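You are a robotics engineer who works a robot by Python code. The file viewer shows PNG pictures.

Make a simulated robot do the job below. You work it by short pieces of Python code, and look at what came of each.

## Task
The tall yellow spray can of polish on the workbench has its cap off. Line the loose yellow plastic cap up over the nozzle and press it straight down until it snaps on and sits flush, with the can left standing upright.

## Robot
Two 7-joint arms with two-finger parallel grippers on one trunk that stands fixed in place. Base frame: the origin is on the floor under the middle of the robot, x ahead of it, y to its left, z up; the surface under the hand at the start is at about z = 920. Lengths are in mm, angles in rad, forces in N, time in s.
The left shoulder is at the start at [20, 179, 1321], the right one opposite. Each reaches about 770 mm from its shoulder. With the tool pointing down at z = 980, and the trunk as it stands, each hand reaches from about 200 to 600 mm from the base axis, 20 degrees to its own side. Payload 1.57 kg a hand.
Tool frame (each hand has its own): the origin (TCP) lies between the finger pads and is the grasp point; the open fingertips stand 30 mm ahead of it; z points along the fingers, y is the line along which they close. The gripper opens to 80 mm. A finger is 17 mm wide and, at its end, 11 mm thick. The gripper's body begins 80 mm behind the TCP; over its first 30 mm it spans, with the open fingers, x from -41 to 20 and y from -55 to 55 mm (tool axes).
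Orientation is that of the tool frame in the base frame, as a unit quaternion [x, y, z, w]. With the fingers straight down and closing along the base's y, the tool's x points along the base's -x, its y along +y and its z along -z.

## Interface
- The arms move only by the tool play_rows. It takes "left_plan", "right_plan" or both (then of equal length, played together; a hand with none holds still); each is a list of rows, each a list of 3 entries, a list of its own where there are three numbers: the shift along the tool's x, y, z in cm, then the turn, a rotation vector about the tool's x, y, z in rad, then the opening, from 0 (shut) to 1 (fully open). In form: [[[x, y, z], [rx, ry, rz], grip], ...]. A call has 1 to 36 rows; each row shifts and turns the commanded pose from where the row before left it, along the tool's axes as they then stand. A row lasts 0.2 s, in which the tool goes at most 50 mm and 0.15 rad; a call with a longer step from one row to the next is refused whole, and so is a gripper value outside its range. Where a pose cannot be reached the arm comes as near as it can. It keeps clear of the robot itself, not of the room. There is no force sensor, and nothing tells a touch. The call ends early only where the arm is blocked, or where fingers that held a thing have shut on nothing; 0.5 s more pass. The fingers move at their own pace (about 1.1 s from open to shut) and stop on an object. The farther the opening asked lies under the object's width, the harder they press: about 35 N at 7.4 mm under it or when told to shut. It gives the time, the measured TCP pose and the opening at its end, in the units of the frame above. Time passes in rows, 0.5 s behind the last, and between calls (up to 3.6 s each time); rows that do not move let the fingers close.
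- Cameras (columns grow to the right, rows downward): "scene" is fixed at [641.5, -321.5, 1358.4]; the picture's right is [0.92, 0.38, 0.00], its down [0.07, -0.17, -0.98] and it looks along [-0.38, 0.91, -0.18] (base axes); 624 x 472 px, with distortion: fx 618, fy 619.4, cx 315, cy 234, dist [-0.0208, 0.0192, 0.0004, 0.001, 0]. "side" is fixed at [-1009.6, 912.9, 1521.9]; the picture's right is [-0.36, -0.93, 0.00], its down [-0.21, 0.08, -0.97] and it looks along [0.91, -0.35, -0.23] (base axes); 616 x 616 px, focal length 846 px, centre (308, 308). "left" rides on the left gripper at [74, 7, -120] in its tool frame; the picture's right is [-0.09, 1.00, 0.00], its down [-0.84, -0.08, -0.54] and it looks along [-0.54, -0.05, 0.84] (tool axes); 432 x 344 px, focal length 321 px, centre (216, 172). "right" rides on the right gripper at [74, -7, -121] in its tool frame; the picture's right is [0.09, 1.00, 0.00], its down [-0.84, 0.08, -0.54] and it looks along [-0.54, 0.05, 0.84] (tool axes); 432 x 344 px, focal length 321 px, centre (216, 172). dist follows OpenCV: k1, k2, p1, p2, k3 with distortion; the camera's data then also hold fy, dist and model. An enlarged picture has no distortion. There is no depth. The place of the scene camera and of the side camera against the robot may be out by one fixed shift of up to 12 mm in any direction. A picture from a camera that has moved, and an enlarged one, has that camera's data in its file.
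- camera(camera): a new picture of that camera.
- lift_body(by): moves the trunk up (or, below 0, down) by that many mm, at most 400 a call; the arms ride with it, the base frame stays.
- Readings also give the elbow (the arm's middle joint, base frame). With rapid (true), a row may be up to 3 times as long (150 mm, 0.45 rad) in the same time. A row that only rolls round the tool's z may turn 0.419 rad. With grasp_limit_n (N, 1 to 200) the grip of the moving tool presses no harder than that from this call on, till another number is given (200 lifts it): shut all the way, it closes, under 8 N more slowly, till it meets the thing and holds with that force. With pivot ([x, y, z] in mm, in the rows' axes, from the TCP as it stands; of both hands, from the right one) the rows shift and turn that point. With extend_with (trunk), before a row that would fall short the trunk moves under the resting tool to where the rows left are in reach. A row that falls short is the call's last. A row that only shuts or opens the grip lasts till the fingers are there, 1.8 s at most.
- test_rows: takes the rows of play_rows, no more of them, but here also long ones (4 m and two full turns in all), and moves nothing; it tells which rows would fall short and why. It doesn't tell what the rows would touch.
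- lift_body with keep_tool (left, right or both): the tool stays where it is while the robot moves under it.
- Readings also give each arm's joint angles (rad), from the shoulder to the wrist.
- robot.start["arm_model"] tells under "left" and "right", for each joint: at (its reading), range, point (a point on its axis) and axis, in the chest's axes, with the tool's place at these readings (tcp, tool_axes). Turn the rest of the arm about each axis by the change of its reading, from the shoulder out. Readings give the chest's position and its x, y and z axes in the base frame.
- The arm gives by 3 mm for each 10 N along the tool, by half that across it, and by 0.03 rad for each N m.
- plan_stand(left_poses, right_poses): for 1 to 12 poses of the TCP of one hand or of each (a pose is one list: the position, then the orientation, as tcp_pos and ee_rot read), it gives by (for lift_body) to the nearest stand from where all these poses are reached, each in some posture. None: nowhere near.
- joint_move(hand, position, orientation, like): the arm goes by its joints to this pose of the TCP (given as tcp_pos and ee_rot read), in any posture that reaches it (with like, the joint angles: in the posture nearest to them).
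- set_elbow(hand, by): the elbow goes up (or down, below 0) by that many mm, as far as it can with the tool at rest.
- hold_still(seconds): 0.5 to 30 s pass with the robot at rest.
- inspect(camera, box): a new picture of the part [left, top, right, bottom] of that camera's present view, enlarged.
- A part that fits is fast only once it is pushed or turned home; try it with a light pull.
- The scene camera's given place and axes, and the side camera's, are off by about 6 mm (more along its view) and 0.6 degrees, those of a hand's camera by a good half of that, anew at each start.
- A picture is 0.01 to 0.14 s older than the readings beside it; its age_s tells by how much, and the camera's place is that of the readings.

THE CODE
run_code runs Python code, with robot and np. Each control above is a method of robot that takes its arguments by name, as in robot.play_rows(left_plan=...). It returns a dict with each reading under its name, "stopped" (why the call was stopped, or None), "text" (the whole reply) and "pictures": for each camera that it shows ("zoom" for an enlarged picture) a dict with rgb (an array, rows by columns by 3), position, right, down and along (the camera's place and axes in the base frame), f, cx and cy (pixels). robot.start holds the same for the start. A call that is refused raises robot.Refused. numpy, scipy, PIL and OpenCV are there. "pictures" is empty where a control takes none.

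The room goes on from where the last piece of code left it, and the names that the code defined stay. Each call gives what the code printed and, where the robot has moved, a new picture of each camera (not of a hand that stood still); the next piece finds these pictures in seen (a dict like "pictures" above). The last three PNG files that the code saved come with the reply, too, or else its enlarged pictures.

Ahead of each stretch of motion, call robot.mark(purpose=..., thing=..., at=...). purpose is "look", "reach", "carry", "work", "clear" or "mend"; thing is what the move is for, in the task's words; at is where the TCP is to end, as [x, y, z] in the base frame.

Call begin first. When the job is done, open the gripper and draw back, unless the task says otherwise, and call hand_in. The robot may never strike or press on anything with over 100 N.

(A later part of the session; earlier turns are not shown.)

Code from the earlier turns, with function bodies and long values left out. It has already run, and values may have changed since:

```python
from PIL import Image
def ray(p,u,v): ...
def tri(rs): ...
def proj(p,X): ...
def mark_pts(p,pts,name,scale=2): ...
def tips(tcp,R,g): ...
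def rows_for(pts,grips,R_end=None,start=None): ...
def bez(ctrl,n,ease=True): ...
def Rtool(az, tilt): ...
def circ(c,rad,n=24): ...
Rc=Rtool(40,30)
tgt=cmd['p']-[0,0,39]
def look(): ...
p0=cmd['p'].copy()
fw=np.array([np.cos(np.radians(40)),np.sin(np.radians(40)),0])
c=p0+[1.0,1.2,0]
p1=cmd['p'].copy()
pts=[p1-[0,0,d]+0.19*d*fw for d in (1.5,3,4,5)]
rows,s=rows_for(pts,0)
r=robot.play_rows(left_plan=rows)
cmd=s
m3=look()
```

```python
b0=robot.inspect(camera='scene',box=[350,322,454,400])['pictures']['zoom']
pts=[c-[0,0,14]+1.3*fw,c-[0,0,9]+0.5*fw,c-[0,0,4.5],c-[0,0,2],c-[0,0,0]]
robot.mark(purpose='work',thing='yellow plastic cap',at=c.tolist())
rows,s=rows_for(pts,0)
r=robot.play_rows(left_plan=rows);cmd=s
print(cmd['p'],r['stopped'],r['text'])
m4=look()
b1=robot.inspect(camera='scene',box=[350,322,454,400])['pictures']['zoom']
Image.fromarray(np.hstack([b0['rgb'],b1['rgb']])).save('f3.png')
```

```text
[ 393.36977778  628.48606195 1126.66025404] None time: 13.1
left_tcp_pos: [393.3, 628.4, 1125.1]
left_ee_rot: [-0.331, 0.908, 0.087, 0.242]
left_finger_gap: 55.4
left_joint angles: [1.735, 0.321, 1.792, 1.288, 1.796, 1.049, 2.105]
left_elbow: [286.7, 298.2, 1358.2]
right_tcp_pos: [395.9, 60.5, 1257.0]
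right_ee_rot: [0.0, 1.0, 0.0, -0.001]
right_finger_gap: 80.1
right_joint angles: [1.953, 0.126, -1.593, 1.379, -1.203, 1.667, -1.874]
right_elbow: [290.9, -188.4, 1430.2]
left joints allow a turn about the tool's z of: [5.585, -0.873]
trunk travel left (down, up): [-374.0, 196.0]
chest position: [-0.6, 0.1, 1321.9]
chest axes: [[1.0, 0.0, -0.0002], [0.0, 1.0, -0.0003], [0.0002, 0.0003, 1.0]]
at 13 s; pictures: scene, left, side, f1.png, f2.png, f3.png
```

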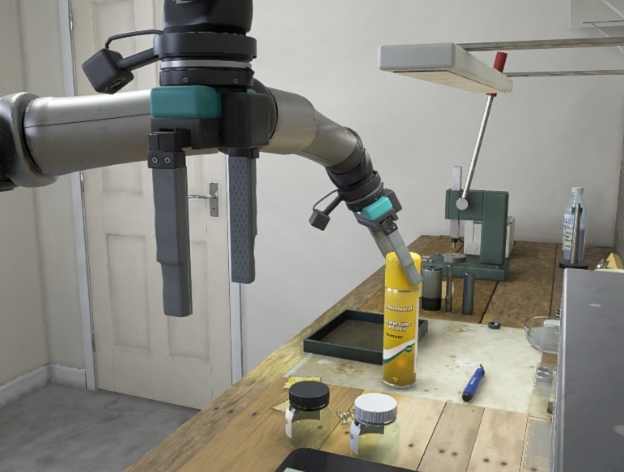

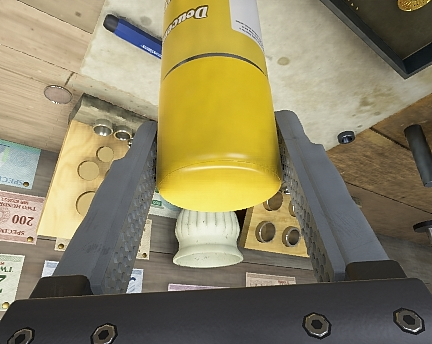

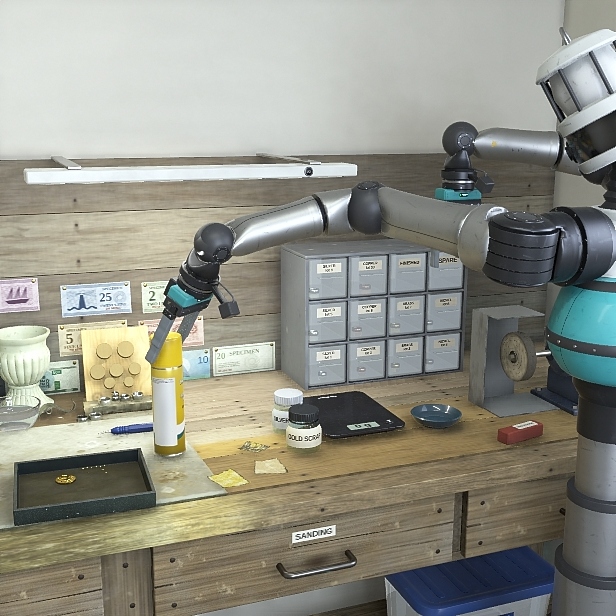

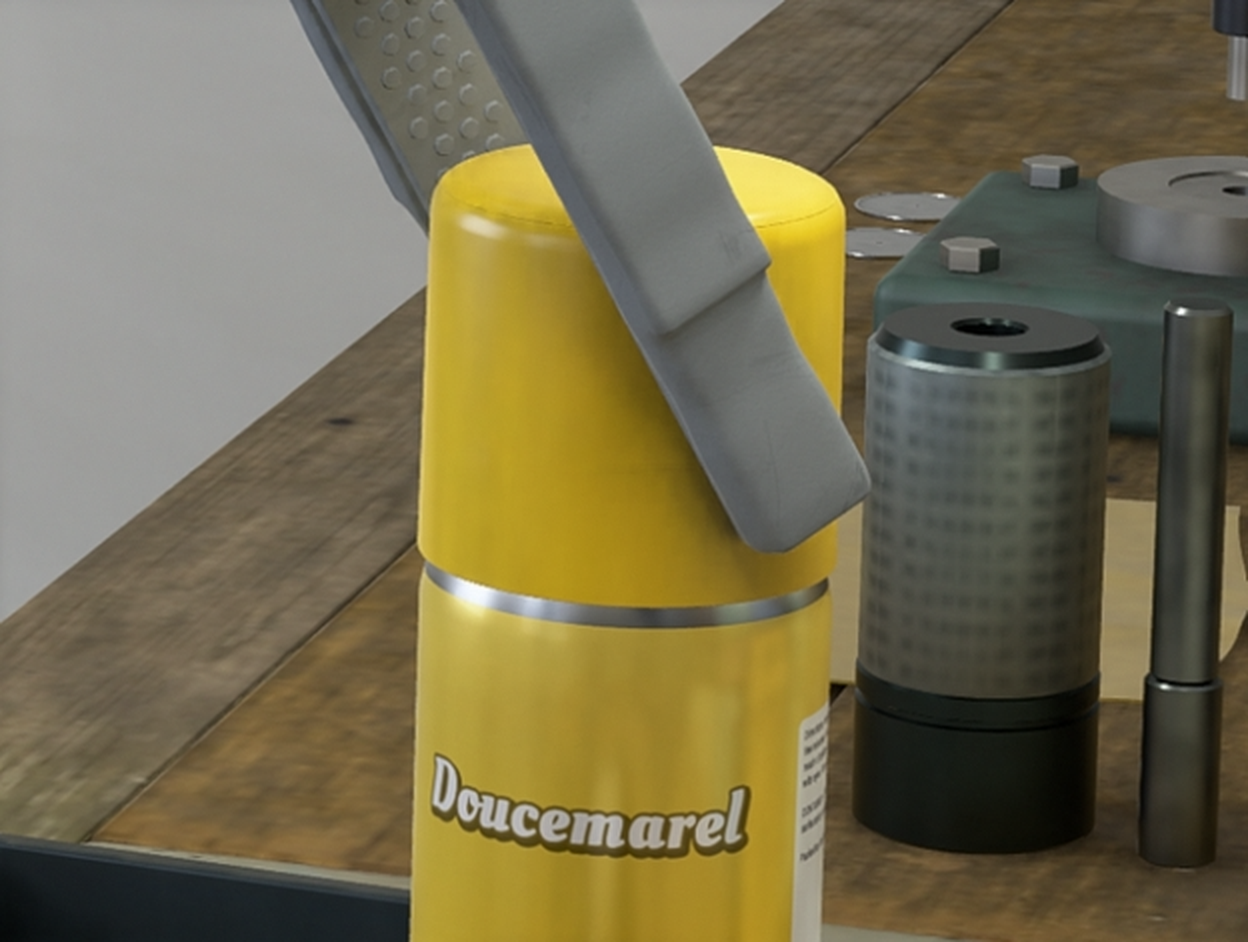

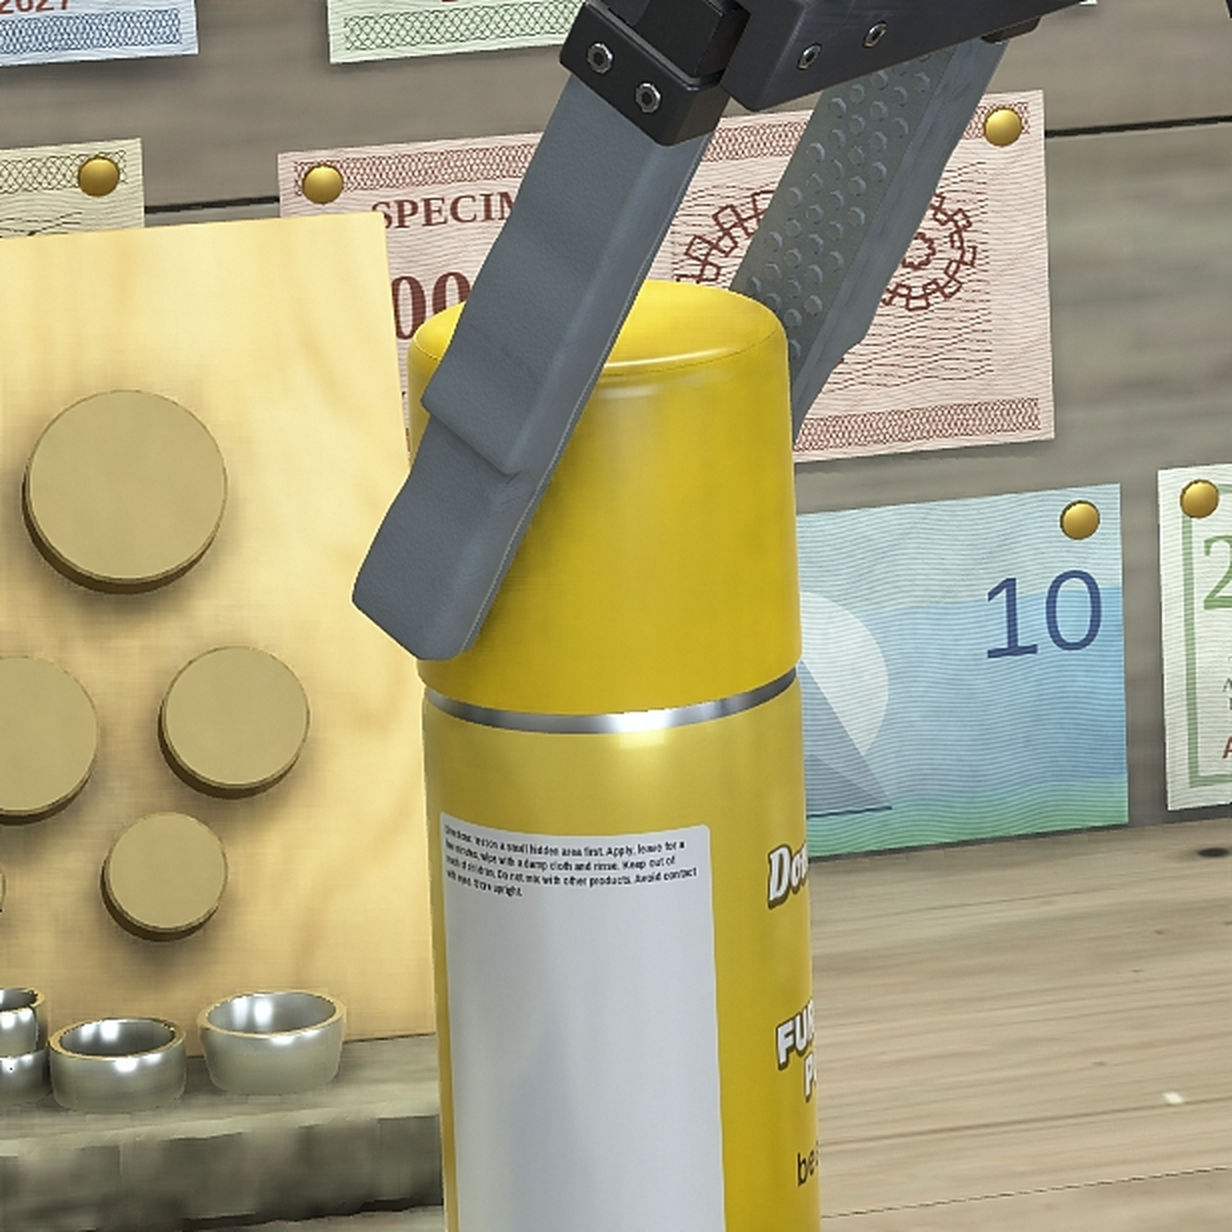

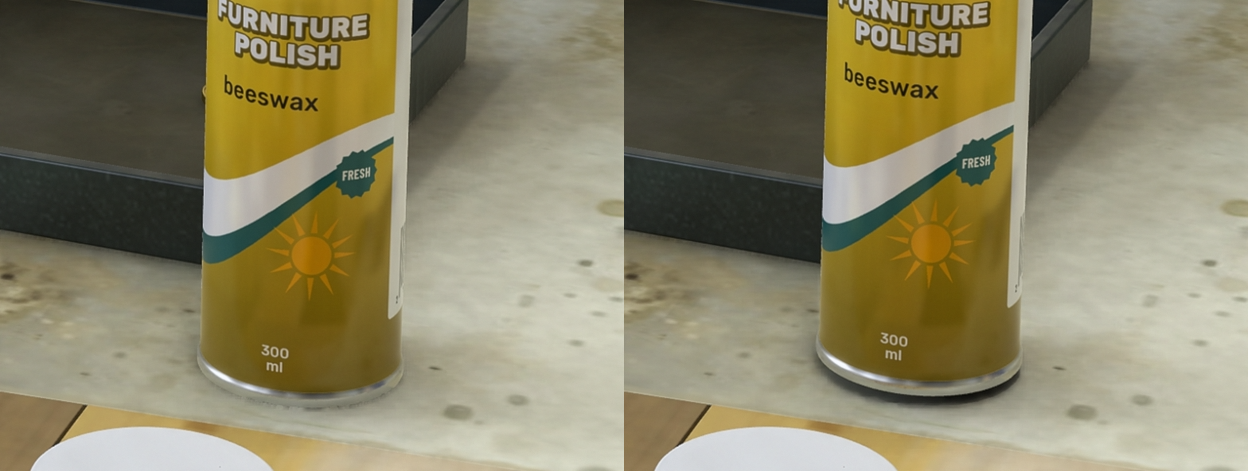

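```python
dn=c-[0,0,5.7]
robot.mark(purpose='carry',thing='spray can of polish',at=dn.tolist())
rows,s=rows_for([c-[0,0,2],c-[0,0,4],dn],0)
r=robot.play_rows(left_plan=rows);cmd=s
print(r['left_tcp_pos'],r['stopped'])
assert r['left_tcp_pos'][2]<1122.3
back=dn-Rc.apply([0,0,120])
robot.mark(purpose='clear',thing='yellow plastic cap',at=back.tolist())
rows,s=rows_for([dn]+bez([dn,back],6),1)
r=robot.play_rows(left_plan=rows);cmd=s
print(r['stopped'],r['text'])
e1=robot.inspect(camera='scene',box=[300,240,510,440])['pictures']['zoom']
e2=robot.inspect(camera='side',box=[100,320,250,470])['pictures']['zoom']
e3=robot.inspect(camera='scene',box=[350,240,454,318])['pictures']['zoom']
```

```text
[394.1, 627.5, 1123.4] None
Traceback (most recent call last):
  File "code16", line 7, in <module>
    assert r['left_tcp_pos'][2]<1122.3
           ^^^^^^^^^^^^^^^^^^^^^^^^^^^
AssertionError
at 14 s; pictures: scene, left, side
```

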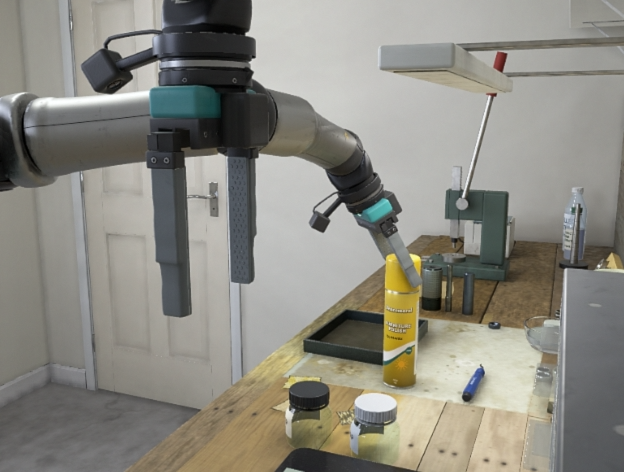

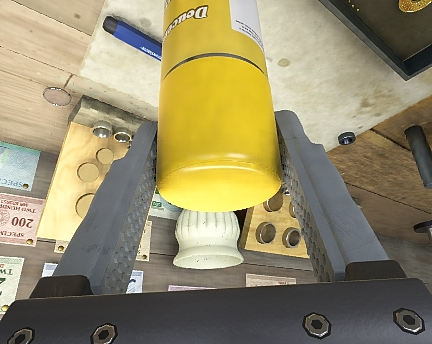

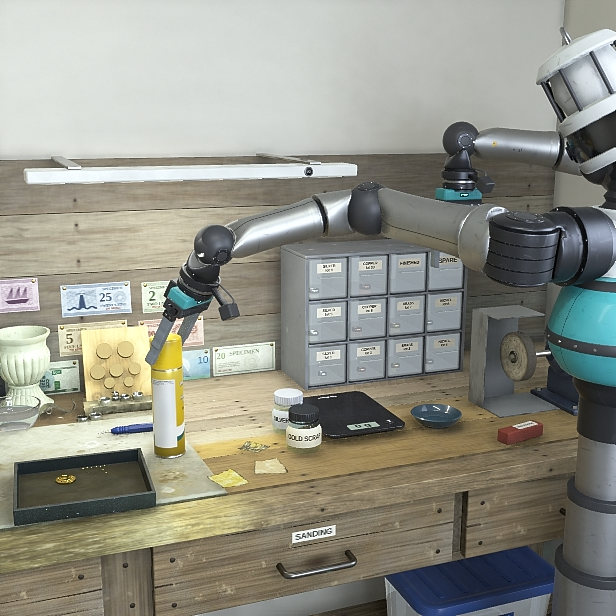

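```python
b2=robot.inspect(camera='scene',box=[350,322,454,400])['pictures']['zoom']
t2=robot.inspect(camera='scene',box=[350,240,454,318])['pictures']['zoom']
Image.fromarray(np.vstack([np.hstack([m3[0]['rgb'],t2['rgb']]),np.hstack([b0['rgb'],b2['rgb']])])).save('f3.png')
```

```text
at 14 s; pictures: f3.png
```

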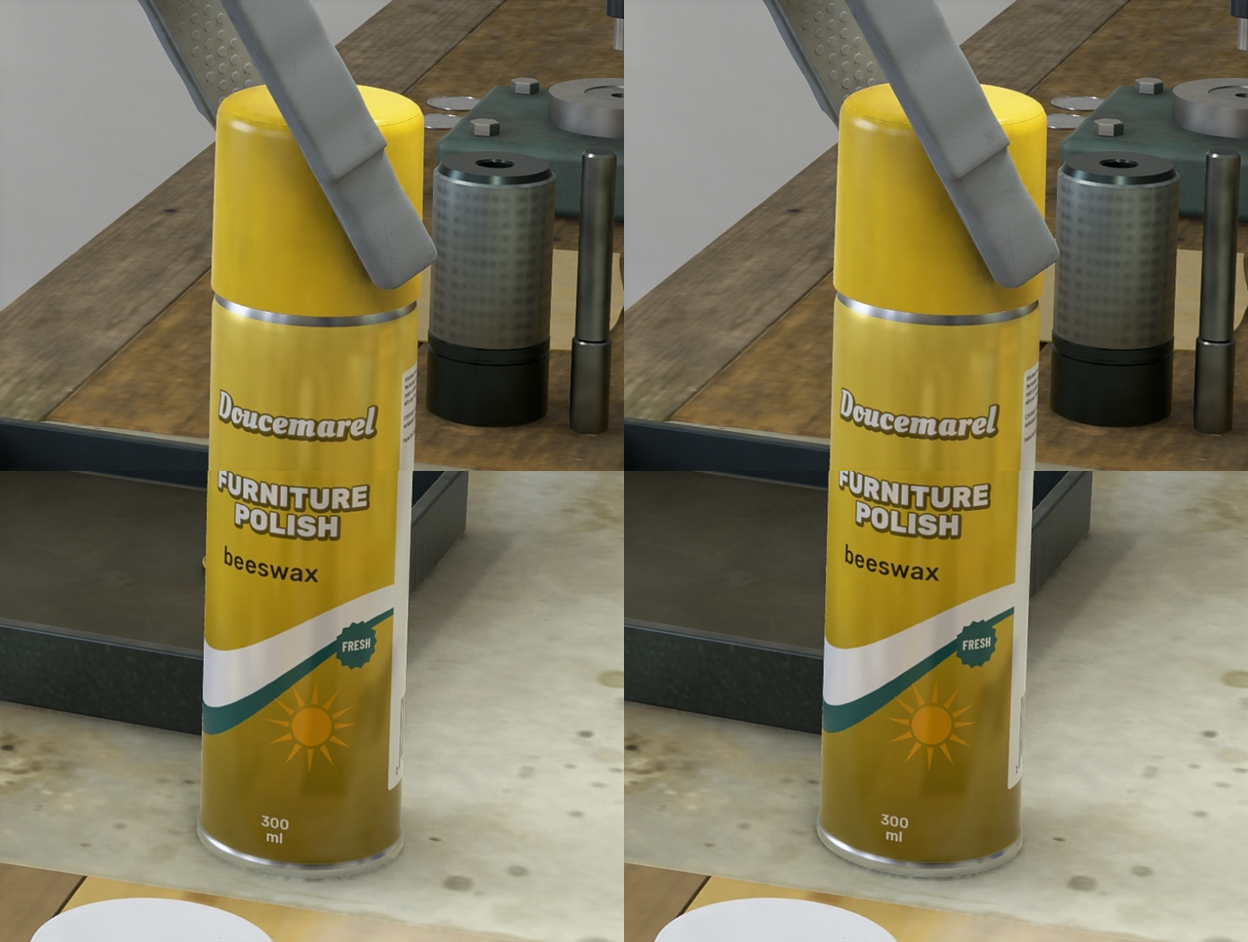

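```python
back=dn-Rc.apply([0,0,120])
robot.mark(purpose='clear',thing='yellow plastic cap',at=back.tolist())
rows,s=rows_for(bez([dn,back],6),1)
r=robot.play_rows(left_plan=[[[0,0,0],[0,0,0],1.0]]+rows);cmd=s
print(r['stopped'],r['text'])
e1=robot.inspect(camera='scene',box=[300,240,510,440])['pictures']['zoom']
e2=robot.inspect(camera='side',box=[100,320,250,470])['pictures']['zoom']
e3=robot.inspect(camera='scene',box=[350,240,454,318])['pictures']['zoom']
```

```text
None time: 16.2
left_tcp_pos: [347.9, 589.3, 1226.4]
left_ee_rot: [-0.331, 0.908, 0.088, 0.243]
left_finger_gap: 80.2
left_joint angles: [1.951, 0.157, 1.613, 1.597, 1.669, 1.216, 2.002]
left_elbow: [283.7, 254.4, 1423.1]
right_tcp_pos: [395.7, 60.2, 1256.8]
right_ee_rot: [0.0, 1.0, 0.0, -0.001]
right_finger_gap: 80.1
right_joint angles: [1.951, 0.126, -1.593, 1.379, -1.203, 1.667, -1.874]
right_elbow: [290.9, -188.4, 1430.2]
left joints allow a turn about the tool's z of: [5.411, -0.873]
trunk travel left (down, up): [-374.0, 196.0]
chest position: [-0.8, -0.2, 1321.9]
chest axes: [[1.0, 0.0, 0.0], [0.0, 1.0, 0.0], [0.0, 0.0, 1.0]]
at 16 s; pictures: scene, left, side, 068_zoom.png, 069_zoom.png, 070_zoom.png
```

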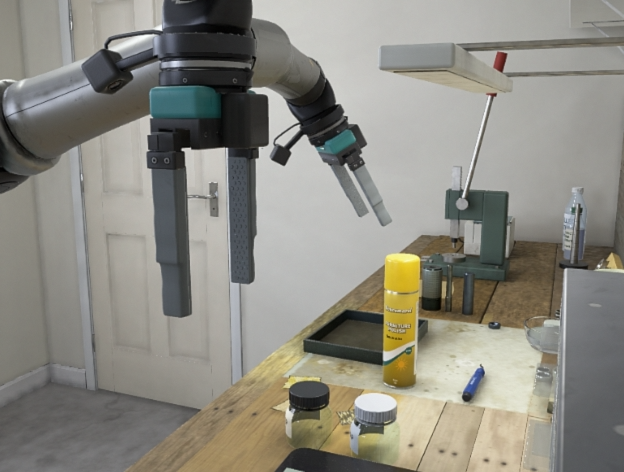

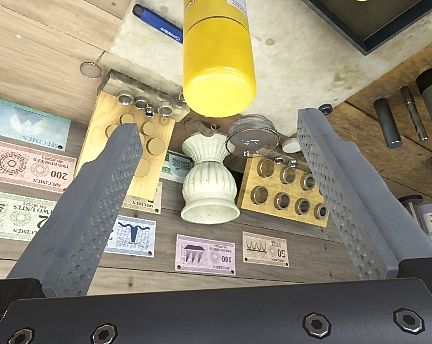

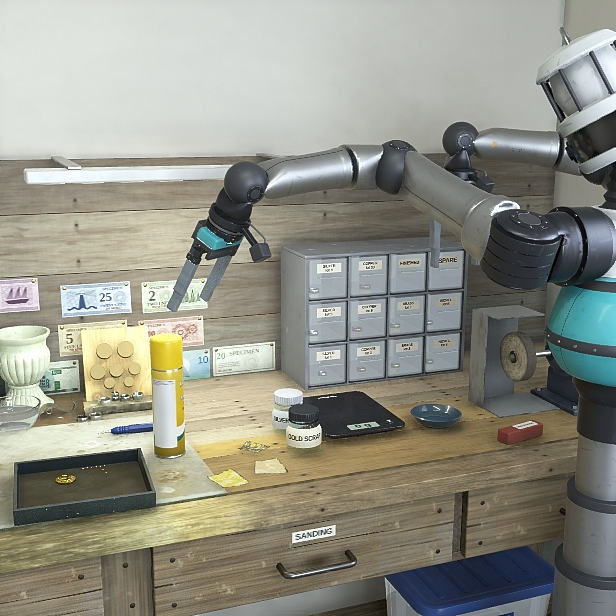

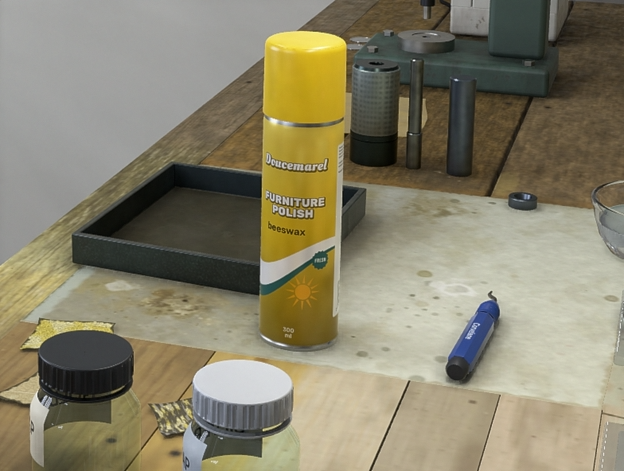

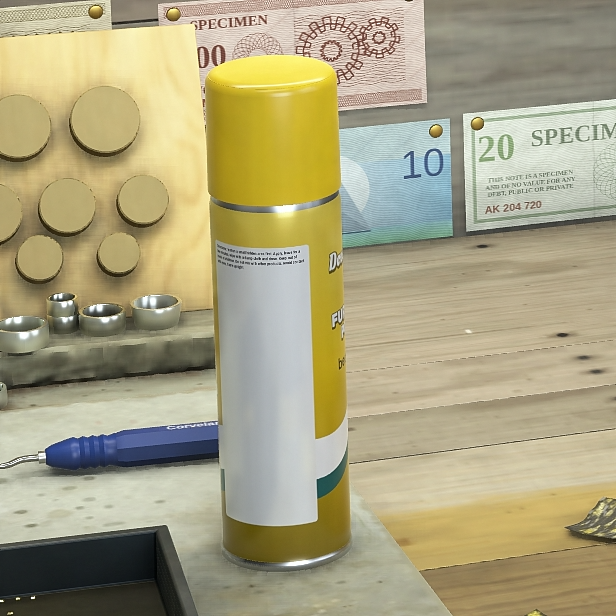

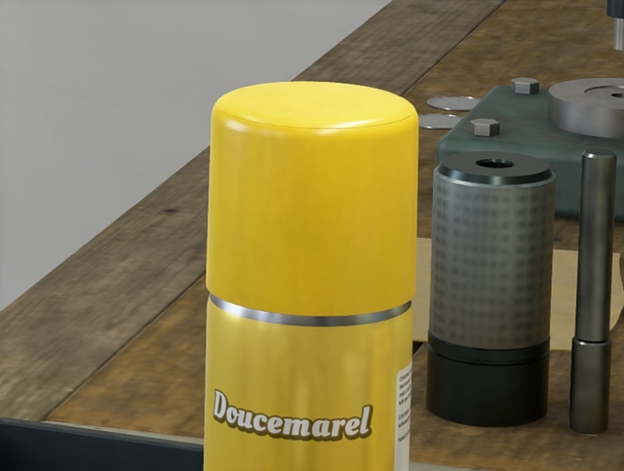

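Request:
hand_in()

```text
Handed in.
```

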